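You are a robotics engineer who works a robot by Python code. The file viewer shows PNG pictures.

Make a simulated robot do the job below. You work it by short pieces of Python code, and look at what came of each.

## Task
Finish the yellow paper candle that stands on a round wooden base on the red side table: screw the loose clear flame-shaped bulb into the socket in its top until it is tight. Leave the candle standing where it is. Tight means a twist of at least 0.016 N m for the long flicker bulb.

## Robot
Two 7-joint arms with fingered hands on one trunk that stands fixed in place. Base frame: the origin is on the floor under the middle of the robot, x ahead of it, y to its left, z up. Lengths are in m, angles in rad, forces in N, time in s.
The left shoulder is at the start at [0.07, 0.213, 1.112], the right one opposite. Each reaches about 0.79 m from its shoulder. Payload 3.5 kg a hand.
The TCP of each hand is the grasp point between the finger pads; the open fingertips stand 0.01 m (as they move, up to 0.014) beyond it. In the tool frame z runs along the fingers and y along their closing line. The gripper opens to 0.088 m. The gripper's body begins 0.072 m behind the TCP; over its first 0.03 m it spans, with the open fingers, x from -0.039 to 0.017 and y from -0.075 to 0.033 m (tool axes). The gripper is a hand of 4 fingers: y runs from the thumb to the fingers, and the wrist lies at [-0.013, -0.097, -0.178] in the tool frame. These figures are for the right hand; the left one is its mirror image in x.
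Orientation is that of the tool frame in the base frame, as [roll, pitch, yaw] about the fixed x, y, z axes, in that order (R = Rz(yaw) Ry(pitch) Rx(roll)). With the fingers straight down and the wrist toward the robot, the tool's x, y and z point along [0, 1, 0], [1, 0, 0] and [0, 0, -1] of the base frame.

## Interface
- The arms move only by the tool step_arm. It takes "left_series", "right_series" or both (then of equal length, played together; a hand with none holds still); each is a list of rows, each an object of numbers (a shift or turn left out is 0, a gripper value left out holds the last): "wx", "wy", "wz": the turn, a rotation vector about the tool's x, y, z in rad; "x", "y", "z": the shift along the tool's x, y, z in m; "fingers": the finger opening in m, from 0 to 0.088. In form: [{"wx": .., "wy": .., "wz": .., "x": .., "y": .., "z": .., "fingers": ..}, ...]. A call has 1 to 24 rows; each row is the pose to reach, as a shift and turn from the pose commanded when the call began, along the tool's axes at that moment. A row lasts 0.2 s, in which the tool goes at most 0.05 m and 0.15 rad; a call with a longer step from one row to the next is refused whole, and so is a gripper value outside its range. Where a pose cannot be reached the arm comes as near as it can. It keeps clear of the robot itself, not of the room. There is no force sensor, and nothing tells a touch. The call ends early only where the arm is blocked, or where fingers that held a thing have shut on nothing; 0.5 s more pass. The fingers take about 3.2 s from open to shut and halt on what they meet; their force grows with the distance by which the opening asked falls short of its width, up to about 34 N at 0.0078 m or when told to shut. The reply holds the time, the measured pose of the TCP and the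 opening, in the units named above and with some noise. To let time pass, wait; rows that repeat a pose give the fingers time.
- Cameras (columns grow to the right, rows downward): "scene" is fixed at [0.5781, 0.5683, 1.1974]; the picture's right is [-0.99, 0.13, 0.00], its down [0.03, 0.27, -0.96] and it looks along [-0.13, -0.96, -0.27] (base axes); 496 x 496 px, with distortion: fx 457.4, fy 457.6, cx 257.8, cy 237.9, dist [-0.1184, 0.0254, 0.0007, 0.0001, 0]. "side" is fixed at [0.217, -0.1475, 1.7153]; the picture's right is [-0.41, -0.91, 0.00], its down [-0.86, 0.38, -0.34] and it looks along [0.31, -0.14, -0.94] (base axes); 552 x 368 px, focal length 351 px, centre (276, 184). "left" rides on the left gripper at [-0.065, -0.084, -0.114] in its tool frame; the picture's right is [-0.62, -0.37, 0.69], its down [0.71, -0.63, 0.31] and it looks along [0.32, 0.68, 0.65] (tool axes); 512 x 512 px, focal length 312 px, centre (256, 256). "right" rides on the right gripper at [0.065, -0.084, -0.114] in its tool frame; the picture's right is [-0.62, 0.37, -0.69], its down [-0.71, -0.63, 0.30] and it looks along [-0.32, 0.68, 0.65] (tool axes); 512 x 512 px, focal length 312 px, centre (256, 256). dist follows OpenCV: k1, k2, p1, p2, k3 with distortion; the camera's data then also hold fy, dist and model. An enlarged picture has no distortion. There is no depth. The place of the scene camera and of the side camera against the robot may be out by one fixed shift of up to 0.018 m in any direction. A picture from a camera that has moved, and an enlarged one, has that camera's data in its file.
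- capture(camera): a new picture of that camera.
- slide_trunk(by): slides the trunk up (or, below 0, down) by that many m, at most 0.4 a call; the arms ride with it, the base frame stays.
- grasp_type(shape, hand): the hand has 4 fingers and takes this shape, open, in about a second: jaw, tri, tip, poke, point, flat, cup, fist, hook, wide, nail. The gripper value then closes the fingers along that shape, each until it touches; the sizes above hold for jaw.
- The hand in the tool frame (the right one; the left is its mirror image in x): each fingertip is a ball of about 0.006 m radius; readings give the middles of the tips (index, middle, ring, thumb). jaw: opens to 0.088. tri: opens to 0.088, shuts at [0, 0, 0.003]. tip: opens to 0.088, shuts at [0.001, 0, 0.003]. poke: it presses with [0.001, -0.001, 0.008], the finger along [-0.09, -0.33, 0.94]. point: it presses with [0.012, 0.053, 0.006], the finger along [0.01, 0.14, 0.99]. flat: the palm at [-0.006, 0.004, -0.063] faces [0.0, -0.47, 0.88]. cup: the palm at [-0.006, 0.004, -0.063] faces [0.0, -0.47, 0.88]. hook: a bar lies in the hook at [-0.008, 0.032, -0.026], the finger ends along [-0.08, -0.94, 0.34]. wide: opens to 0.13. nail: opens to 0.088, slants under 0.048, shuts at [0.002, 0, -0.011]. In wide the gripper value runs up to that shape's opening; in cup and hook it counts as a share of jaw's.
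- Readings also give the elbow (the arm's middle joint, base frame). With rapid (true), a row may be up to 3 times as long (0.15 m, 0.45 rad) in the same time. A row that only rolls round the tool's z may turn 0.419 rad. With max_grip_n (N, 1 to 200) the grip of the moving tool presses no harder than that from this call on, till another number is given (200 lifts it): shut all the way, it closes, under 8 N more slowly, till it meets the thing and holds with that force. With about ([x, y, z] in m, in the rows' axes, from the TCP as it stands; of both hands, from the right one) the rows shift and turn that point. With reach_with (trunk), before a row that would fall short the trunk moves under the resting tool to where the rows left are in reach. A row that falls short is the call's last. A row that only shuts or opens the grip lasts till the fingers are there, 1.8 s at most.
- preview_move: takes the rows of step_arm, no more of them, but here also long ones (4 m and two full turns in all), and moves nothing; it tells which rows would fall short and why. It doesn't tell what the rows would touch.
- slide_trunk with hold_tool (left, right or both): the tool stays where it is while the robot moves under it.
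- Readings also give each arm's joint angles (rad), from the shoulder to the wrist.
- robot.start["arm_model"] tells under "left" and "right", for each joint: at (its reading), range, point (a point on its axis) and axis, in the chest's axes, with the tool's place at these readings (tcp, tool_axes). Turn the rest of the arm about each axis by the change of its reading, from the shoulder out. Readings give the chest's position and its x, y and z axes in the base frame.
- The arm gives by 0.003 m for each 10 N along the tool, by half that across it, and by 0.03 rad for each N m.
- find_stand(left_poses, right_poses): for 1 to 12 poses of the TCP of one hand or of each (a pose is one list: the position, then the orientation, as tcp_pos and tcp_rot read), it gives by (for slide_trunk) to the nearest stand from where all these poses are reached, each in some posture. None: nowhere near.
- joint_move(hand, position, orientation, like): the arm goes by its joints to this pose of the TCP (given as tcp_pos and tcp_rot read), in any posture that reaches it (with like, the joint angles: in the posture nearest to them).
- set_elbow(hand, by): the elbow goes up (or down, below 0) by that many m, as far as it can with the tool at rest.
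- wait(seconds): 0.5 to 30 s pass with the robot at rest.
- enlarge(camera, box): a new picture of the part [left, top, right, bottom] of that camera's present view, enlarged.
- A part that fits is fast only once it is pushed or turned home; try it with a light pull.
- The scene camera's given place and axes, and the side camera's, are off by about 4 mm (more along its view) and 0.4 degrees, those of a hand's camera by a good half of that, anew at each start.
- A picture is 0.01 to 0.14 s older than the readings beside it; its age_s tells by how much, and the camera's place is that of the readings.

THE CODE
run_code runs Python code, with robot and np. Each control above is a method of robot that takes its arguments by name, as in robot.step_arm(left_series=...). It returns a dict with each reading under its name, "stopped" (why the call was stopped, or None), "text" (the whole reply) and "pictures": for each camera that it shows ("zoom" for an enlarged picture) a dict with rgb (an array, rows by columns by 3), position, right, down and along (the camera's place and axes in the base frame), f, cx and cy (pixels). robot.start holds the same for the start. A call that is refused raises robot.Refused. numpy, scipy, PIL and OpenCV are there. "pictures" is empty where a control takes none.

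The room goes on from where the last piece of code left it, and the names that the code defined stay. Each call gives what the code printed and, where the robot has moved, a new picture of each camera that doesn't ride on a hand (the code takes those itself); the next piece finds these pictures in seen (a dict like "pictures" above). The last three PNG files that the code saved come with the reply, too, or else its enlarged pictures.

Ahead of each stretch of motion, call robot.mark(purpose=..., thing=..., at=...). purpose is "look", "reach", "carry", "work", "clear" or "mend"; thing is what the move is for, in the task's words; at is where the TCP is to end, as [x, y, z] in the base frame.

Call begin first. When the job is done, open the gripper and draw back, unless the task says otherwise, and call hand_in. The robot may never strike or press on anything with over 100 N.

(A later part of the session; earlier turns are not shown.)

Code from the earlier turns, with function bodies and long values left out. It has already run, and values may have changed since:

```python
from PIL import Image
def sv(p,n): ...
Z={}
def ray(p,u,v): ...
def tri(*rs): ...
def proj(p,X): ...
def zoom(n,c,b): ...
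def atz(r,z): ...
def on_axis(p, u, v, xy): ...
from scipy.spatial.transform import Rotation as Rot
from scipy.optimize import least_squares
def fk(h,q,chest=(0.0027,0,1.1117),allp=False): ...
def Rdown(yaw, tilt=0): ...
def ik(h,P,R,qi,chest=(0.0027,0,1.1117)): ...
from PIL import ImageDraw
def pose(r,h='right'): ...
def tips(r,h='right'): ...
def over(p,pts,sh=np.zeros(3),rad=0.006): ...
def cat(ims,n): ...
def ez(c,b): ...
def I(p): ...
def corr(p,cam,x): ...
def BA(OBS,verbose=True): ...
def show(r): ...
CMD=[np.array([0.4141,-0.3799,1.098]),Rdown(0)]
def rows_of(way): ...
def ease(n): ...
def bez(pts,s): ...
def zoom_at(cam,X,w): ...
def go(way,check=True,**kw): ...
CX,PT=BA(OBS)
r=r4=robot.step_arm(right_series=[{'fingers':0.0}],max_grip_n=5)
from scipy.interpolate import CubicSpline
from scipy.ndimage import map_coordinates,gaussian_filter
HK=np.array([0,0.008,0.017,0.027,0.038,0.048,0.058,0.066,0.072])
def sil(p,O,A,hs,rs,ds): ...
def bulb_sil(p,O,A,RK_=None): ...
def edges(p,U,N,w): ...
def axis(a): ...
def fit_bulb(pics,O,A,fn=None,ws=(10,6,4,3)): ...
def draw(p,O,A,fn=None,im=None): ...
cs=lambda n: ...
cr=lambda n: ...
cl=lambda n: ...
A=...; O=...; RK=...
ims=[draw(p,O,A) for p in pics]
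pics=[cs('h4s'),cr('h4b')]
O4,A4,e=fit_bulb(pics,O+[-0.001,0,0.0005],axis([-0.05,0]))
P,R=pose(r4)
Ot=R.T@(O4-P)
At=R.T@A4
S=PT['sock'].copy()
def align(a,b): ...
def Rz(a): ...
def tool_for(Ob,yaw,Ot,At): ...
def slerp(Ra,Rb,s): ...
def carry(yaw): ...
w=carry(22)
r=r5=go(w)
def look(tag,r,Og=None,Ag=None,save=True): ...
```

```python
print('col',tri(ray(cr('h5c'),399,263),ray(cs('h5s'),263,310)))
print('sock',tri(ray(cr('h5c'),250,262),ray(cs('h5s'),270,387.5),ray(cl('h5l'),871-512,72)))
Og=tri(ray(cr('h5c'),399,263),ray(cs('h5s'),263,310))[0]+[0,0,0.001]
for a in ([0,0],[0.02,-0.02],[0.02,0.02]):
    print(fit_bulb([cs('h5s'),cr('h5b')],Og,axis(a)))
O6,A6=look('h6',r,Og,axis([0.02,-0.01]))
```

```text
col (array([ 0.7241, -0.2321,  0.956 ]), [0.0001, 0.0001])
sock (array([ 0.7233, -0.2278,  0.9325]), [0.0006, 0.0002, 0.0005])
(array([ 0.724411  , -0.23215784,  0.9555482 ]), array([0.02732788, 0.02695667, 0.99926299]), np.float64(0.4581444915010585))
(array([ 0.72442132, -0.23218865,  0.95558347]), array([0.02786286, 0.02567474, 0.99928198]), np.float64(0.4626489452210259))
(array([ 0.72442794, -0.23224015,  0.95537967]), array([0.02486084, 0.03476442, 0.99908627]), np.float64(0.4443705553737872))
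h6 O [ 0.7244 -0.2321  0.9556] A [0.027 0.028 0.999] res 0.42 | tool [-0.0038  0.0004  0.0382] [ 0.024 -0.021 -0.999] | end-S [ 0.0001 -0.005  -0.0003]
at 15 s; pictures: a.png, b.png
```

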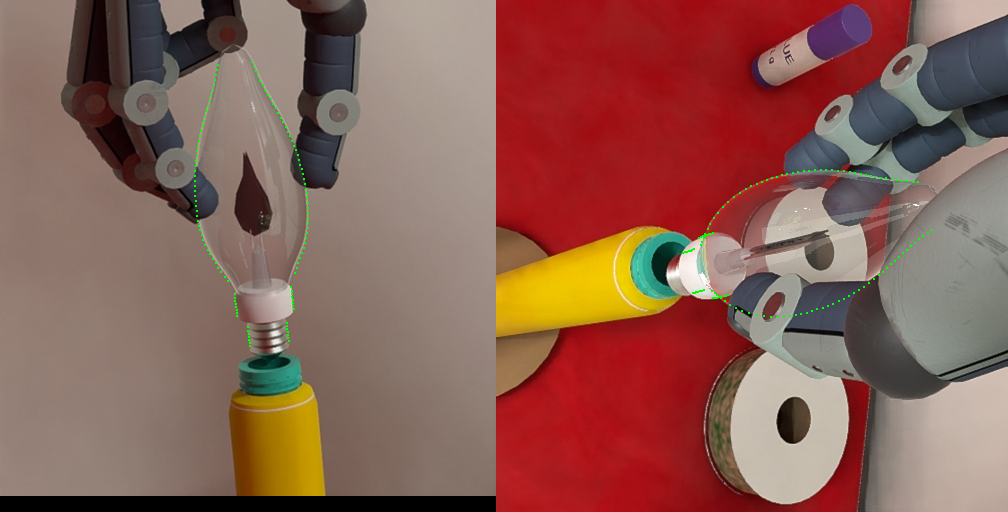

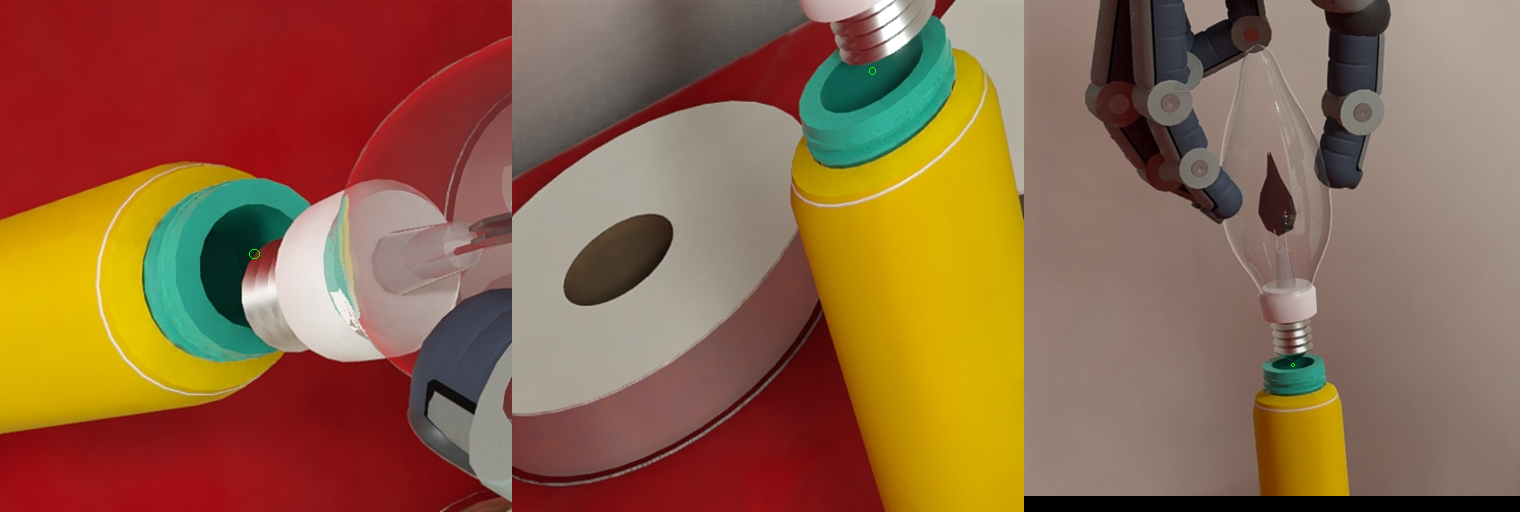

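```python
Z['h6d']=zoom_at('side',O6,92);Z['h6t']=zoom_at('right',O6+0.05*A6,130);Z['h6m']=zoom_at('right',O6+0.01*A6,110)
cd=lambda n:corr(Z[n],'side',CX)
def axl(p,O,A,im=None,hs=(-0.0235,-0.001,0.012,0.041,0.074)):
    im=im or I(p);d=ImageDraw.Draw(im)
    for h in hs:
        u,v=proj(p,O+h*A);d.ellipse([u-2,v-2,u+2,v+2],outline=(0,255,255))
    return im
cat([axl(cr('h6t'),O6,A6,draw(cr('h6t'),O6,A6)),axl(cr('h6m'),O6,A6,draw(cr('h6m'),O6,A6)),axl(cd('h6d'),O6,A6)],'a.png')
cat([I(Z['h6s']).crop((210,270,330,410)).resize((600,700),Image.LANCZOS),I(Z['sb']).crop((183,290,303,430)).resize((600,700),Image.LANCZOS)],'b.png')
```

```text
at 15 s; pictures: a.png, b.png
```

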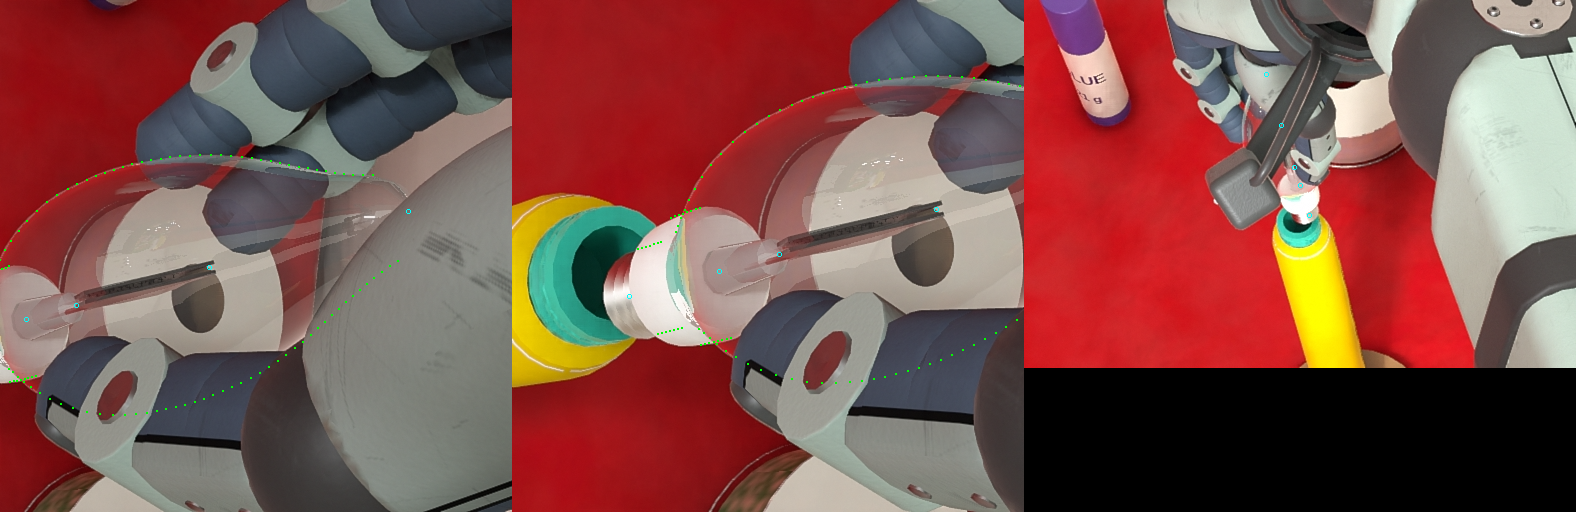

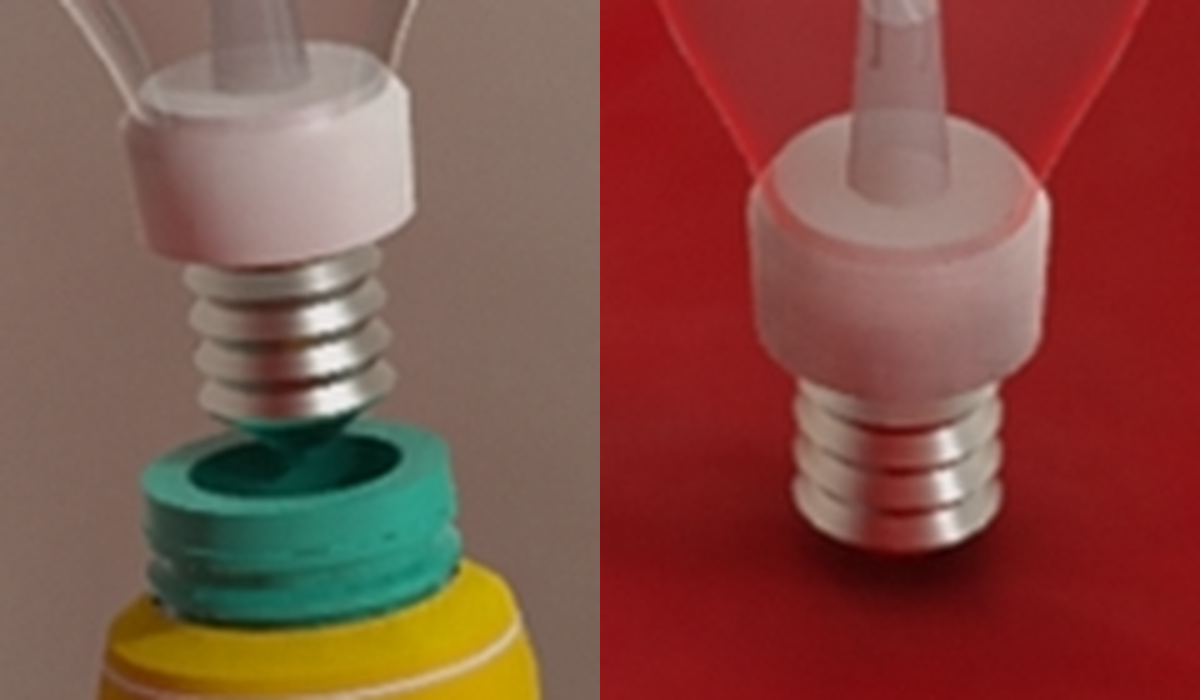

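```python
S=np.array([0.7235,-0.2280,0.9324])
def moved(Pc,Rc,pivot,dR,dP):
    return pivot+dR@(Pc-pivot)+dP,dR@Rc
def correct_way(O,A,end_to,n,g=None):
    E=O-0.0235*A;rv=Rot.from_matrix(align(A,np.array([0,0,1.]))).as_rotvec();d=np.array(end_to)-E
    return [moved(CMD[0],CMD[1],E,Rot.from_rotvec(rv*s).as_matrix(),d*np.array([s,s,min(1,2.5*s) if d[2]>0 else s]))+(g,) for s in ease(n)]
w=correct_way(O6,A6,S+[0,0,0.001],3)
robot.mark(purpose='carry',thing='flame-shaped bulb',at=w[-1][0].round(4).tolist())
P,R=pose(r);Ot=R.T@(O6-P);At=R.T@A6
r=r7=go(w);show(r);print(CMD[0])
O7,A7=look('h7',r)
```

```text
{'stopped': None, 'time_s': 15.5, 'right_tcp_pos': [0.7224, -0.2257, 0.9952], 'right_tcp_rot': [-3.112, -0.022, 1.953], 'right_grip_width': 0.0207, 'right_shape': 'tri', 'right_fingertips': [[0.0078, 0.0158, 0.0046], [-0.0069, 0.0173, 0.0041], [-0.0218, -0.0049, -0.0526], [0.0011, -0.0196, 0.0023]], 'right_joint angles': [2.005, 0.188, 0.201, 0.653, -0.084, -0.822, -0.459], 'right_elbow': [0.3457, -0.265, 1.2079], 'chest position': [0.0046, -0.001, 1.1114]}
[ 0.72354196 -0.2242751   0.99568462]
h7 O [ 0.7217 -0.227   0.9579] A [0.002 0.013 1.   ] res 0.32 | tool [-0.0018 -0.0001  0.0373] [ 0.034 -0.023 -0.999] | end-S [-0.0019  0.0007  0.002 ]
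at 15 s; pictures: scene, side, a.png, b.png
```

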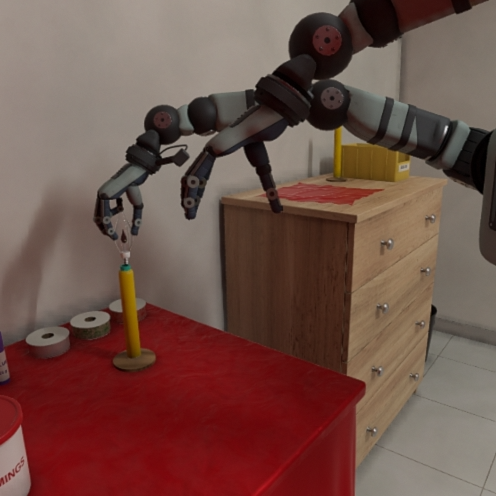

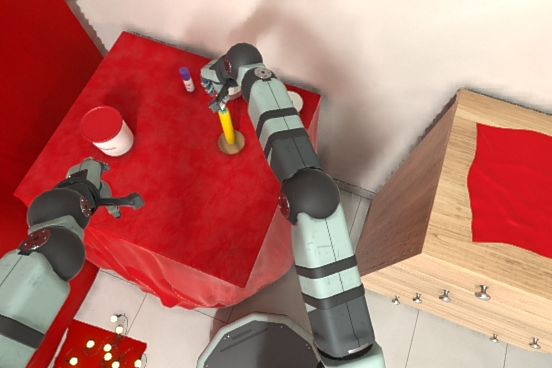

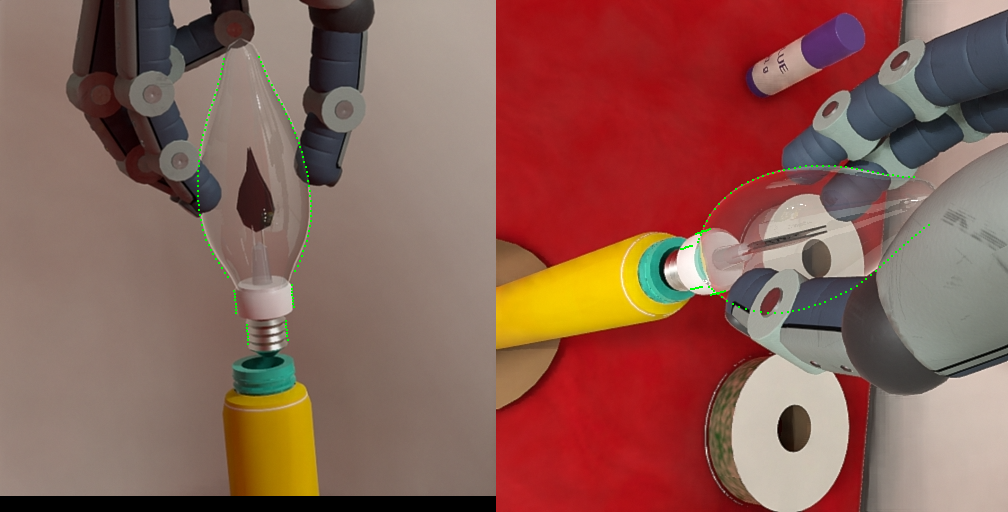

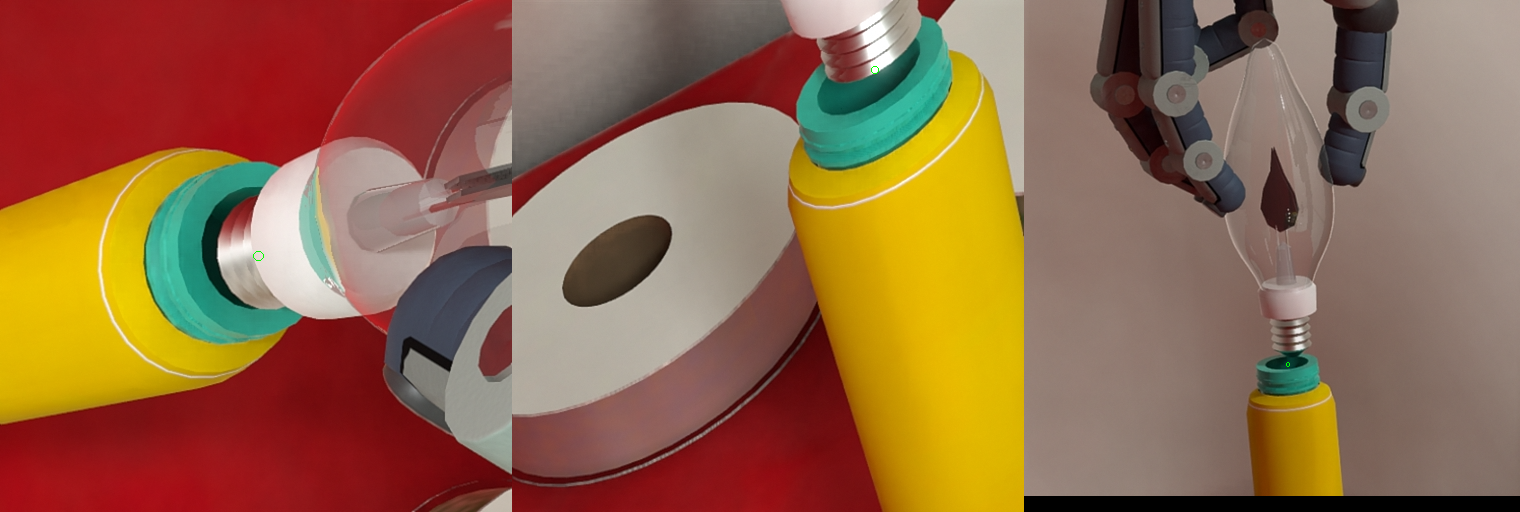

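```python
P,R=pose(r);Ot=R.T@(O7-P);At=R.T@A7
E=O7-0.0235*A7;d=S-E;P0,R0=CMD
dR=align(A7,np.array([0,0,1.]))
w=[moved(P0,R0,E,dR,np.array([d[0],d[1],dz]))+(None,) for dz in(-0.0005,-0.002,-0.004,-0.006,-0.0075)]
robot.mark(purpose='carry',thing='flame-shaped bulb',at=w[-1][0].round(4).tolist())
r=r8=go(w);show(r);print(CMD[0])
O8,A8=look('h8',r)
```

```text
{'stopped': None, 'time_s': 16.9, 'right_tcp_pos': [0.724, -0.2244, 0.9922], 'right_tcp_rot': [-3.13, -0.033, 1.954], 'right_grip_width': 0.022, 'right_shape': 'tri', 'right_fingertips': [[0.0085, 0.0157, 0.0041], [-0.0076, 0.0162, 0.0028], [-0.0218, -0.0049, -0.0526], [0.0011, -0.0209, 0.0031]], 'right_joint angles': [1.991, 0.201, 0.213, 0.651, -0.096, -0.803, -0.459], 'right_elbow': [0.3468, -0.2653, 1.2051], 'chest position': [0.003, -0.0012, 1.1111]}
[ 0.72528603 -0.22578254  0.98822405]
h8 O [ 0.7246 -0.2269  0.9562] A [-0.046  0.037  0.998] res 0.49 | tool [-0.0037  0.      0.0359] [ 0.084 -0.041 -0.996] | end-S [0.0022 0.0003 0.0004]
at 17 s; pictures: scene, side, a.png, b.png
```

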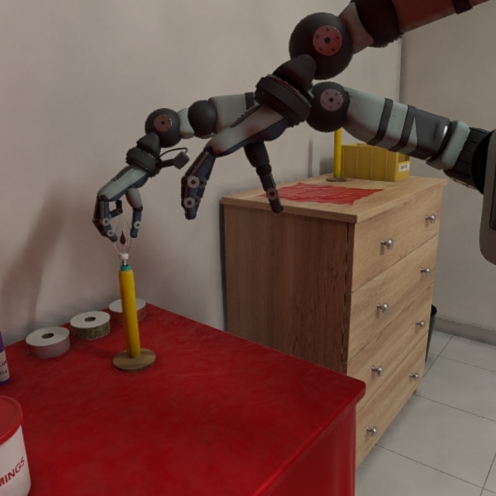

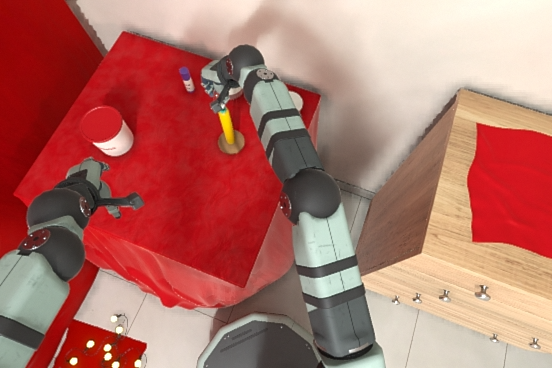

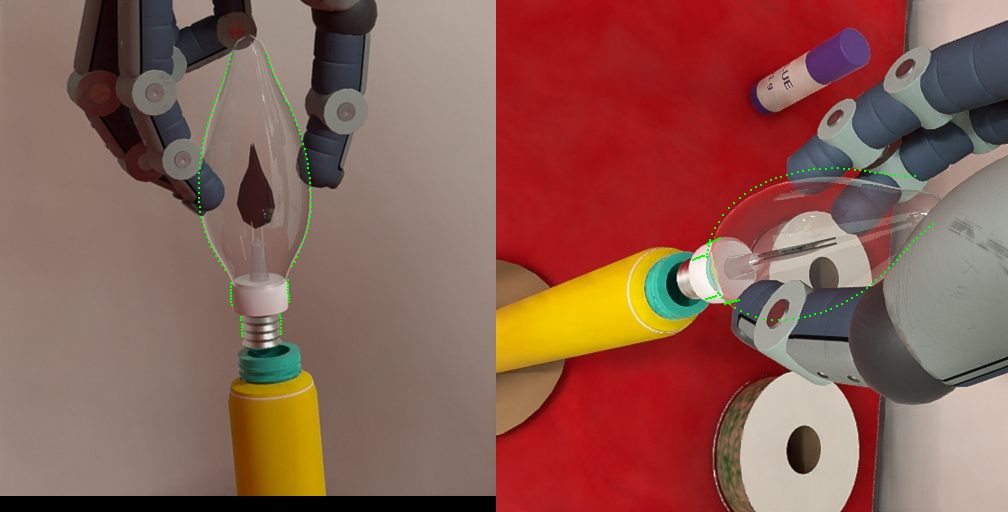

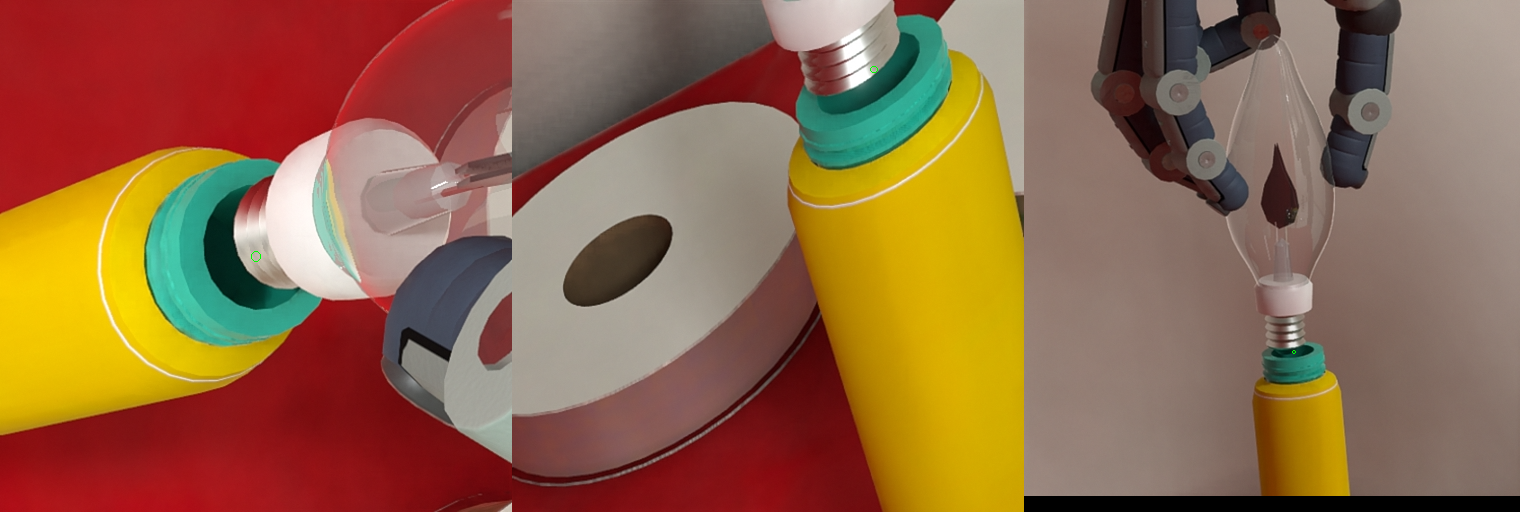

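```python
def ring(p,O,A,rad,n=48,arc=None):
    C=np.array(p['position'])-O;e1=C-(C@A)*A;e1/=np.linalg.norm(e1);e2=np.cross(A,e1)
    t=np.linspace(-np.pi,np.pi,n,endpoint=False) if arc is None else np.linspace(-arc,arc,n)
    d=np.outer(np.cos(t),e1)+np.outer(np.sin(t),e2);X=O+rad*d;u=proj(p,X).T
    tg=proj(p,X+1e-5*np.cross(A,d)).T-u;N=np.c_[tg[:,1],-tg[:,0]];N/=np.linalg.norm(N,axis=1)[:,None]
    return u,N,np.ones(n,bool)
def join(*L): return tuple(np.concatenate([l[i] for l in L]) for i in range(3))
CP=np.array([0.01275,0.0089,0.0060])
def cand_sil(p,O,A,K=None,arc=1.2):
    K=CP if K is None else K
    h=np.arange(-0.045,-0.014,0.002);hg=np.arange(-0.003,-0.0002,0.0005)
    return join(sil(p,O,A,np.r_[h,hg],np.r_[0*h+K[0],0*hg+K[1]],np.zeros(len(h)+len(hg))),ring(p,O,A,K[2],14,arc))
up=np.array([0,0,1.])
pics=[cs('s_s'),cl('l_s'),cr('r_s')]
Sx,Sa,e=fit_bulb(pics,S,up,fn=cand_sil,ws=(6,4,3));print(Sx,Sa,e)
for it in range(2):
    E=[(edges(p,*cand_sil(p,Sx,Sa)[:2],4),)+cand_sil(p,Sx,Sa)[1:] for p in pics]
    CP=least_squares(lambda k:np.concatenate([((cand_sil(p,Sx,Sa,k)[0]-e[0])*N).sum(1)[ok] for p,(e,N,ok) in zip(pics,E)]),CP,loss='cauchy',x_scale=.001).x
    Sx,Sa,e=fit_bulb(pics,Sx,Sa,fn=cand_sil,ws=(3,3));print(CP,Sx,Sa,e)
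for t in('h6','h7','h8'):
    print(t,fit_bulb([cs(t+'s'),cr(t+'c')],S,up,fn=cand_sil,ws=(8,4,3)))
def crop(im,c,w,k): 
    return im.crop((int(c[0]-w),int(c[1]-w),int(c[0]+w),int(c[1]+w))).resize((2*w*k,2*w*k),Image.BICUBIC)
cat([crop(I(Z[t+'s']),proj(cs(t+'s'),S+[0,0,0.006]),64,5) for t in('h7','h8')],'a.png')
```

```text
[ 0.72377865 -0.22778284  0.9321326 ] [0.00371507 0.00374653 0.99998608] 0.21972277952221936
[0.01282017 0.0089213  0.00602754] [ 0.72382514 -0.22774538  0.93208793] [0.00290856 0.00416489 0.9999871 ] 0.19182329191405773
[0.01287899 0.00894121 0.00604393] [ 0.72385371 -0.22772382  0.93207092] [0.00179595 0.00390631 0.99999076] 0.14252646732618277
h6 (array([ 0.72330308, -0.22860435,  0.93222885]), array([-0.01110311,  0.0070397 ,  0.99991358]), np.float64(0.4653673312341268))
h7 (array([ 0.7232744 , -0.22717073,  0.93282058]), array([-4.47671100e-03,  8.12378328e-04,  9.99989649e-01]), np.float64(0.46485535038093695))
h8 (array([ 0.72368852, -0.22729506,  0.93294329]), array([ 4.65552353e-03, -6.91273302e-04,  9.99988924e-01]), np.float64(0.16199615310818546))
at 17 s; pictures: a.png
```

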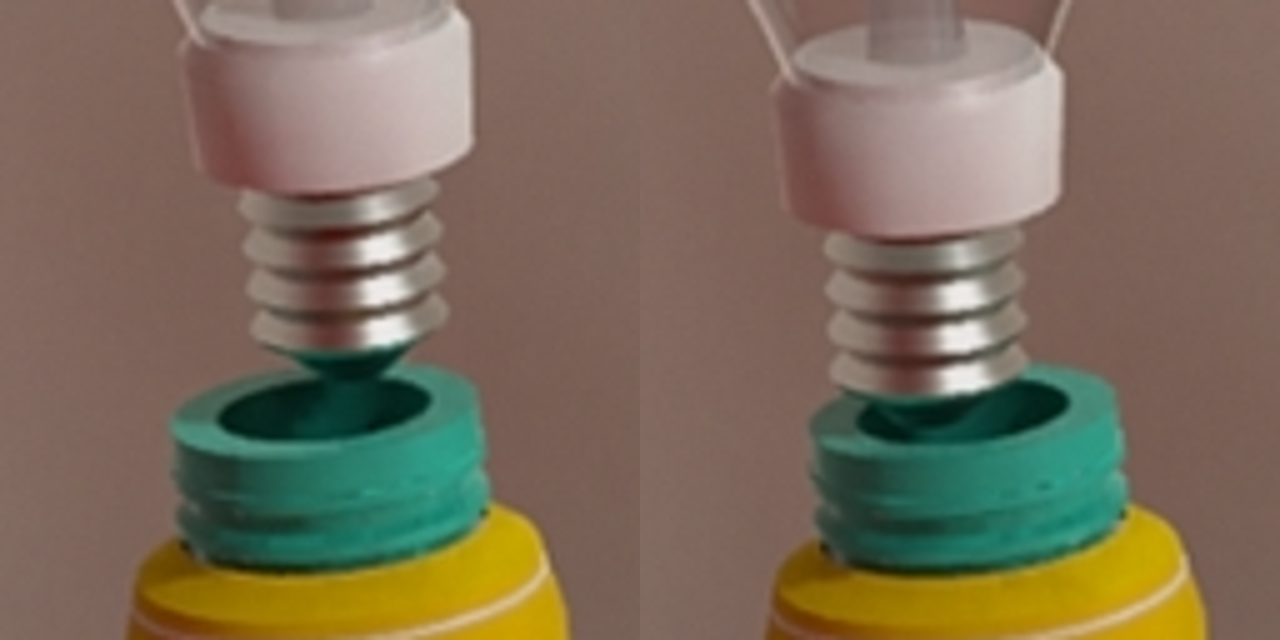

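```python
def gradmaps(p):
    im=gaussian_filter(np.asarray(p['rgb']).astype(float),(1.0,1.0,0));return np.gradient(im,axis=1),np.gradient(im,axis=0)
def score(pics,G,O,A,fn):
    s=0
    for p,(gx,gy) in zip(pics,G):
        U,N,ok=fn(p,O,A);hh,ww=gx.shape[:2];ok=ok&(U>1).all(1)&(U[:,0]<ww-1)&(U[:,1]<hh-1);i=U[ok].astype(int);n=N[ok]
        a=np.linalg.norm(gx[i[:,1],i[:,0]]*n[:,:1]+gy[i[:,1],i[:,0]]*n[:,1:],axis=1);b=np.linalg.norm(-gx[i[:,1],i[:,0]]*n[:,1:]+gy[i[:,1],i[:,0]]*n[:,:1],axis=1)
        s+=np.clip(a-2*b,0,7).sum()
    return s
def robust(pics,O,A,fn=None,span=0.004,N=2500):
    fn=fn or bulb_sil;G=[gradmaps(p) for p in pics];rng=np.random.default_rng(0)
    x0=np.r_[O,A[0]/A[2],A[1]/A[2]];sg=np.r_[[span/2]*3,0.025,0.025]
    X=x0+rng.normal(size=(N//2,5))*sg;sc=np.array([score(pics,G,x[:3],axis(x[3:]),fn) for x in X])
    for k in(0.4,0.2,0.1):
        top=X[np.argsort(-sc)[:15]];X=np.r_[top,np.repeat(top,N//75,0)+rng.normal(size=(15*(N//75),5))*sg*k];sc=np.array([score(pics,G,x[:3],axis(x[3:]),fn) for x in X])
    x=X[np.argmax(sc)];return fit_bulb(pics,x[:3],axis(x[3:]),fn=fn,ws=(3,2.5))
def measure(tag,r,Og,Ag,save=True):
    P,R=pose(r);pics=[cs(tag+'s'),cr(tag+'b'),cr(tag+'c')]
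    O,A,e=robust(pics,Og,Ag);Sx,Sa,e2=robust([pics[0],pics[2]],S,up,fn=cand_sil,span=0.002,N=750)
    print(tag,'O',O.round(4),'A',A.round(3),'res %.2f %.2f'%(e,e2),'| tool',(R.T@(O-P)).round(4),(R.T@A).round(3),'\n   S',Sx.round(4),Sa.round(3),'| end-S',(O-0.0235*A-Sx).round(4))
    if save:
        cat([draw(p,Sx,Sa,cand_sil,draw(p,O,A)) for p in pics],'a.png')
        cat([crop(I(Z[tag+'s']),proj(cs(tag+'s'),S+[0,0,0.006]),64,4),I(Z[tag+'l']),I(Z[tag+'c'])],'b.png')
    return O,A,Sx
O6,A6,S6=measure('h6',r5,O6,A6,False);O7,A7,S7=measure('h7',r7,O7,A7,False);O8,A8,S8=measure('h8',r8,O8,A8)
def look(tag,r,Og=None,Ag=None,save=True):
    global Ot,At
    P,R=pose(r)
    if Og is None: Og,Ag=P+R@Ot,R@At
    Z[tag+'s']=ez('scene',[84,208,166,290]);Z[tag+'b']=zoom_at('right',Og+[0,0,0.012],230)
    Z[tag+'c']=zoom_at('right',S,84);Z[tag+'l']=ez('left',[430,0,512,82])
    O,A,Sx=measure(tag,r,Og,Ag,save);Ot=R.T@(O-P);At=R.T@A
    return O,A,Sx
```

```text
h6 O [ 0.7244 -0.2323  0.9553] A [0.023 0.038 0.999] res 0.29 0.53 | tool [-0.0039  0.0004  0.0385] [ 0.035 -0.021 -0.999] 
   S [ 0.7231 -0.2288  0.9322] [-0.014  0.005  1.   ] | end-S [ 0.0007 -0.0043 -0.0004]
h7 O [ 0.7216 -0.227   0.9581] A [0.002 0.018 1.   ] res 0.32 0.34 | tool [-0.0017 -0.0001  0.0371] [ 0.038 -0.021 -0.999] 
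   S [ 0.7233 -0.2269  0.933 ] [-0.     0.005  1.   ] | end-S [-0.0017 -0.0005  0.0016]
h8 O [ 0.7246 -0.227   0.9558] A [-0.038 -0.009  0.999] res 0.30 0.03 | tool [-0.0038  0.      0.0363] [ 0.039 -0.051 -0.998] 
   S [ 0.7236 -0.2271  0.9331] [-0.002  0.005  1.   ] | end-S [ 0.0019  0.0004 -0.0008]
at 17 s; pictures: a.png, b.png
```

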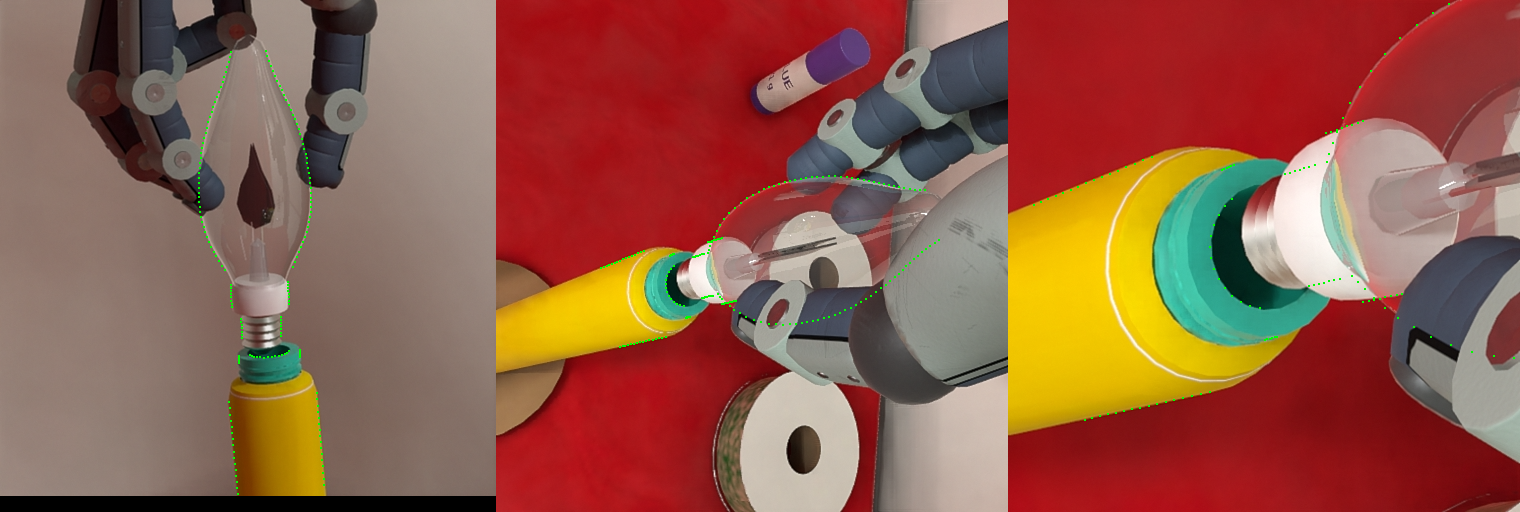

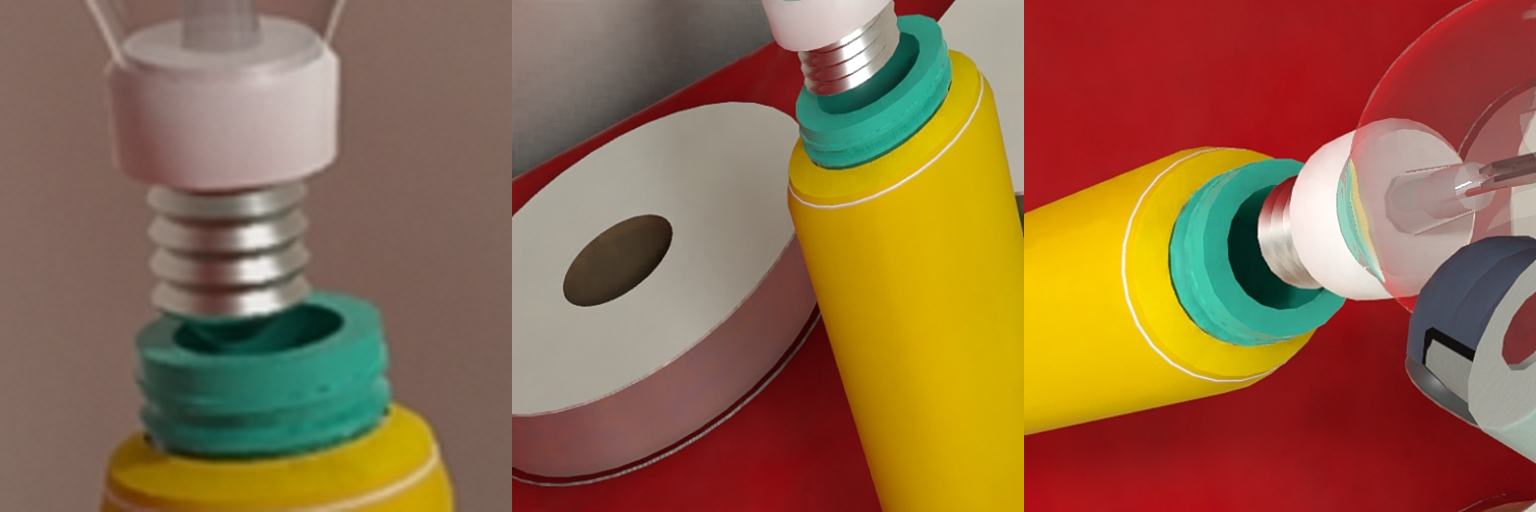

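```python
P,R=pose(r8);Ot=R.T@(O8-P);At=R.T@A8
P0,R0=CMD
w=[(P0+np.array([-0.0005*s,0,0.006*s]),R0,None) for s in ease(3)]
robot.mark(purpose='mend',thing='flame-shaped bulb',at=w[-1][0].round(4).tolist())
r=r9=go(w);show(r);print(CMD[0])
O9,A9,S9=look('h9',r)
```

```text
{'stopped': None, 'time_s': 18.0, 'right_tcp_pos': [0.7231, -0.226, 0.9947], 'right_tcp_rot': [-3.127, -0.033, 1.954], 'right_grip_width': 0.024, 'right_shape': 'tri', 'right_fingertips': [[0.0074, 0.0159, 0.0045], [-0.007, 0.0167, 0.004], [-0.0218, -0.0049, -0.0526], [-0.0004, -0.0197, 0.002]], 'right_joint angles': [1.998, 0.201, 0.213, 0.649, -0.094, -0.813, -0.457], 'right_elbow': [0.3473, -0.2626, 1.2072], 'chest position': [0.0042, -0.0011, 1.1127]}
[ 0.72478603 -0.22578254  0.99422405]
h9 O [ 0.7243 -0.2276  0.9579] A [-0.027 -0.011  1.   ] res 0.30 0.25 | tool [-0.0031  0.0011  0.0367] [ 0.033 -0.044 -0.998] 
   S [ 0.7232 -0.227   0.9329] [-0.016  0.005  1.   ] | end-S [ 0.0018 -0.0003  0.0015]
at 18 s; pictures: scene, side, a.png, b.png
```

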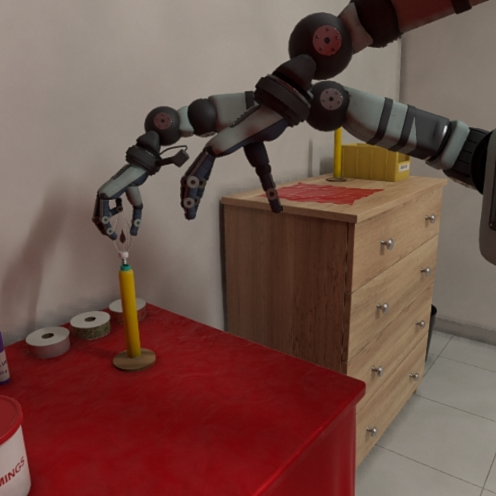

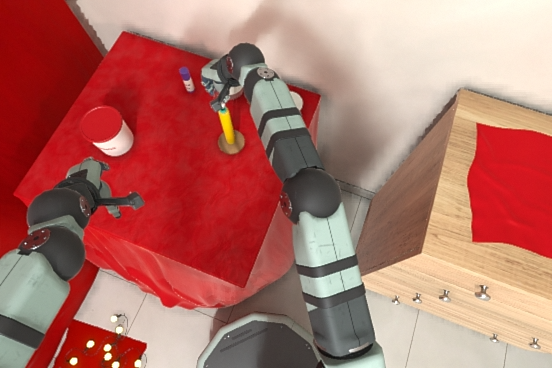

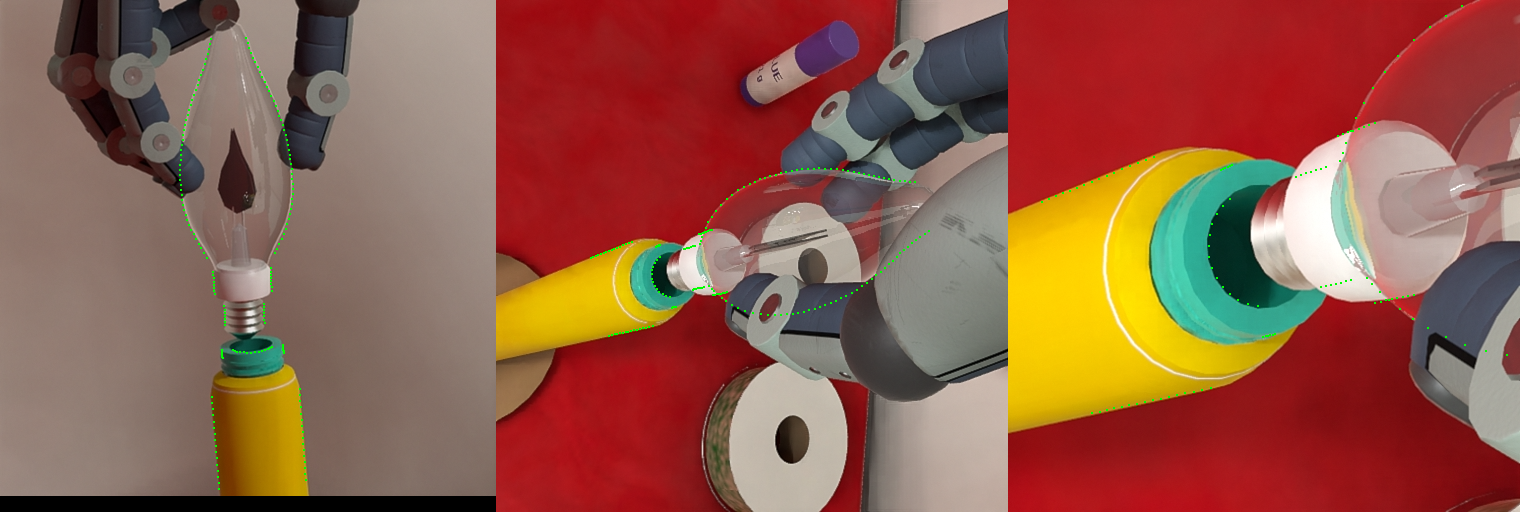

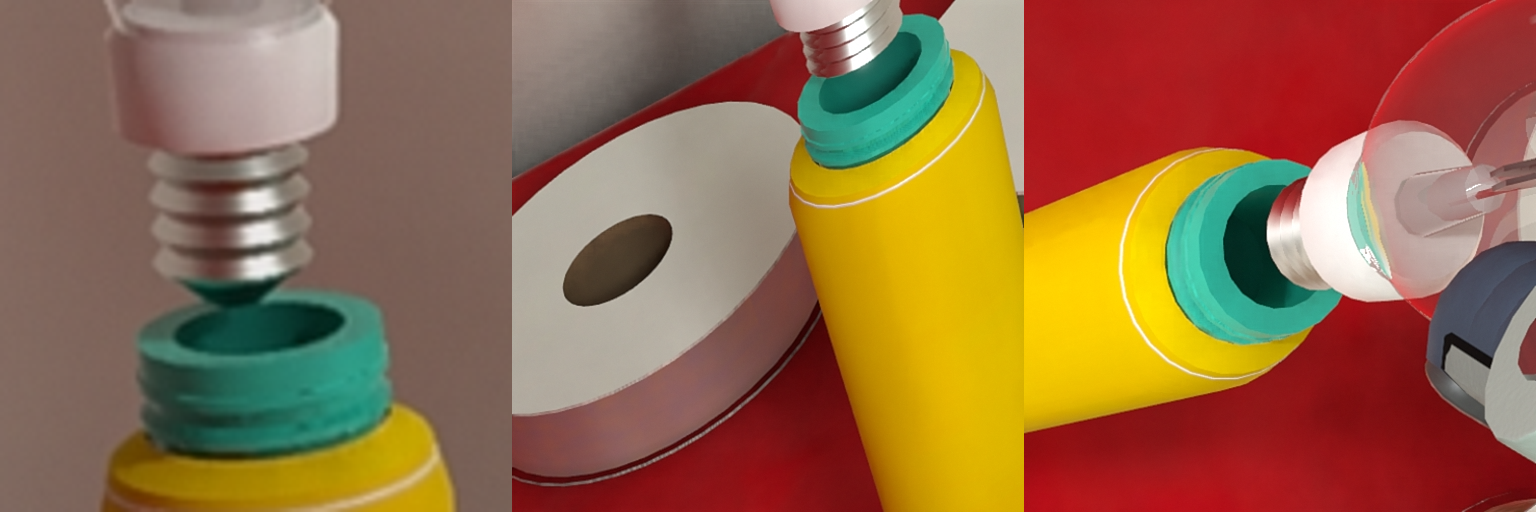

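```python
P0,R0=CMD
w=[(P0+np.array([-0.0016,0.0002,-0.0008])*s,R0,None) for s in ease(2)]
robot.mark(purpose='carry',thing='flame-shaped bulb',at=w[-1][0].round(4).tolist())
r=r10=go(w);show(r);print(CMD[0])
O10,A10,S10=look('h10',r)
```

```text
{'stopped': None, 'time_s': 18.7, 'right_tcp_pos': [0.7234, -0.2255, 0.9939], 'right_tcp_rot': [-3.127, -0.033, 1.954], 'right_grip_width': 0.024, 'right_shape': 'tri', 'right_fingertips': [[0.0074, 0.0159, 0.0045], [-0.007, 0.0167, 0.004], [-0.0211, -0.0057, -0.0525], [-0.0004, -0.0197, 0.002]], 'right_joint angles': [2.009, 0.202, 0.209, 0.67, -0.094, -0.801, -0.459], 'right_elbow': [0.3457, -0.2672, 1.2089], 'chest position': [0.0043, -0.0011, 1.1127]}
[ 0.72318603 -0.22558254  0.99342405]
h10 O [ 0.7236 -0.2275  0.9564] A [-0.031 -0.011  0.999] res 0.37 0.60 | tool [-0.0032  0.      0.0374] [ 0.034 -0.047 -0.998] 
   S [ 0.7231 -0.2279  0.9315] [-0.012  0.008  1.   ] | end-S [0.0012 0.0007 0.0014]
at 19 s; pictures: scene, side, a.png, b.png
```

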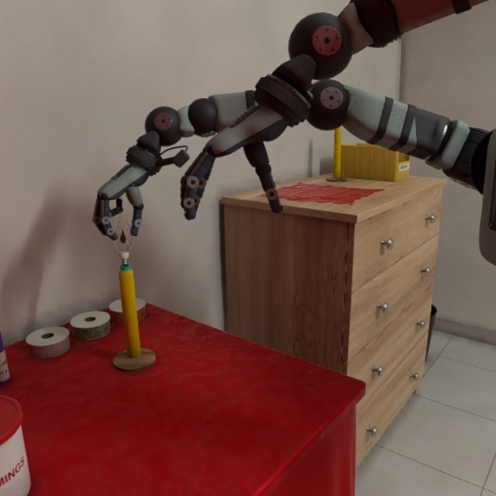

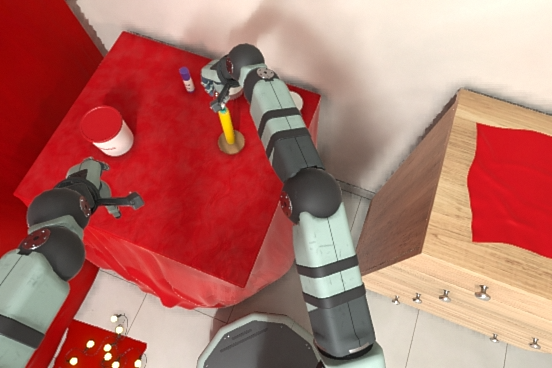

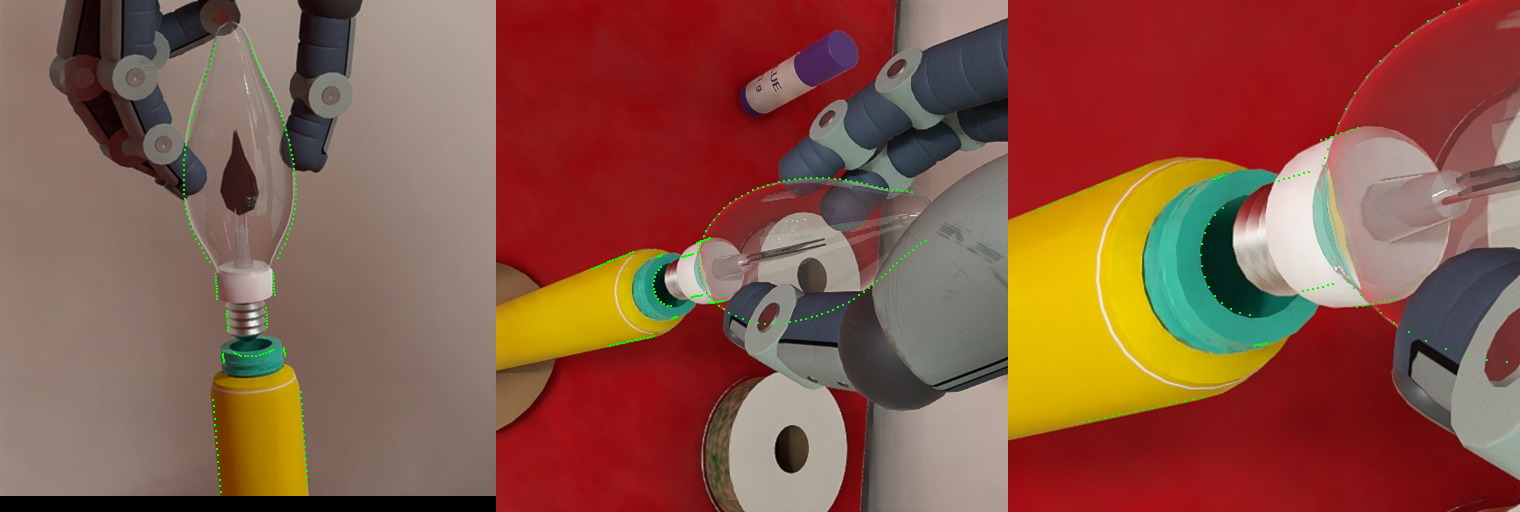

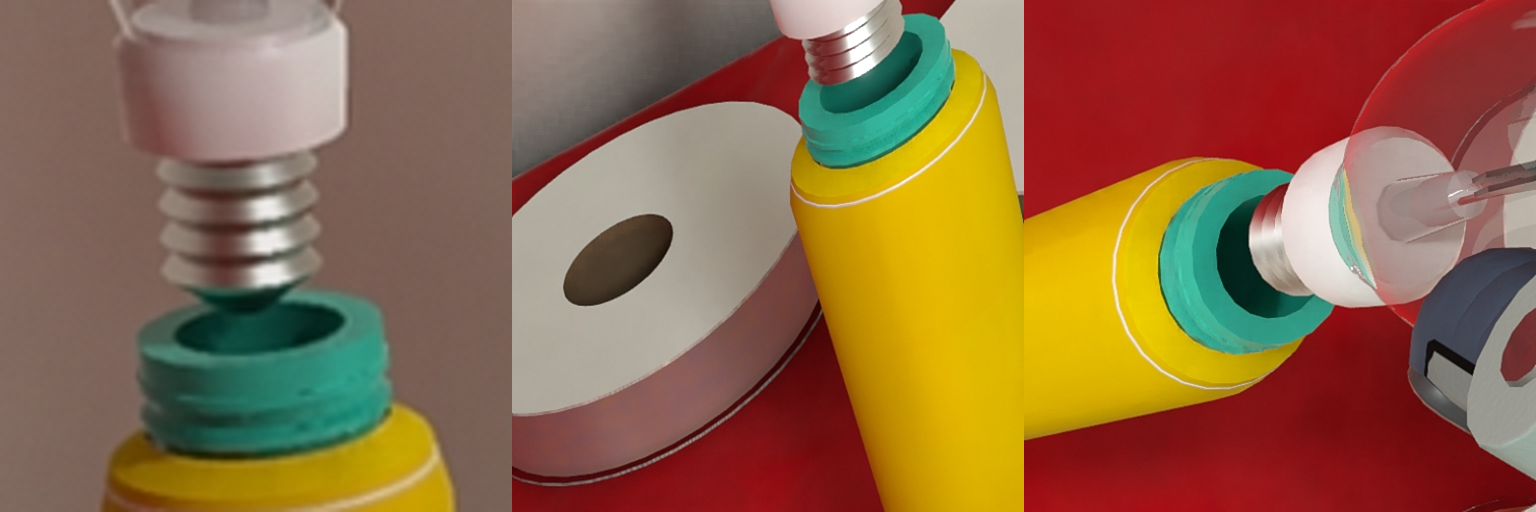

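```python
P0,R0=CMD
w=[(P0+np.array([-0.0011,-0.0007,-0.0003])*s,R0,None) for s in ease(2)]
robot.mark(purpose='carry',thing='flame-shaped bulb',at=w[-1][0].round(4).tolist())
r=r11=go(w);show(r);print(CMD[0])
O11,A11,S11=look('h11',r)
```

```text
{'stopped': None, 'time_s': 19.6, 'right_tcp_pos': [0.7224, -0.2253, 0.9937], 'right_tcp_rot': [-3.127, -0.033, 1.954], 'right_grip_width': 0.024, 'right_shape': 'tri', 'right_fingertips': [[0.0074, 0.0159, 0.0045], [-0.007, 0.0167, 0.004], [-0.0211, -0.0057, -0.0525], [-0.0004, -0.0197, 0.002]], 'right_joint angles': [2.016, 0.206, 0.206, 0.686, -0.096, -0.792, -0.459], 'right_elbow': [0.3458, -0.2676, 1.2084], 'chest position': [0.0043, -0.0012, 1.1127]}
[ 0.72208603 -0.22628254  0.99312405]
h11 O [ 0.7221 -0.2288  0.9567] A [-0.033 -0.013  0.999] res 0.37 0.11 | tool [-0.0044 -0.0011  0.0369] [ 0.033 -0.05  -0.998] 
   S [ 0.7239 -0.2279  0.933 ] [-0.002  0.006  1.   ] | end-S [-0.001  -0.0006  0.0002]
at 20 s; pictures: scene, side, a.png, b.png
```

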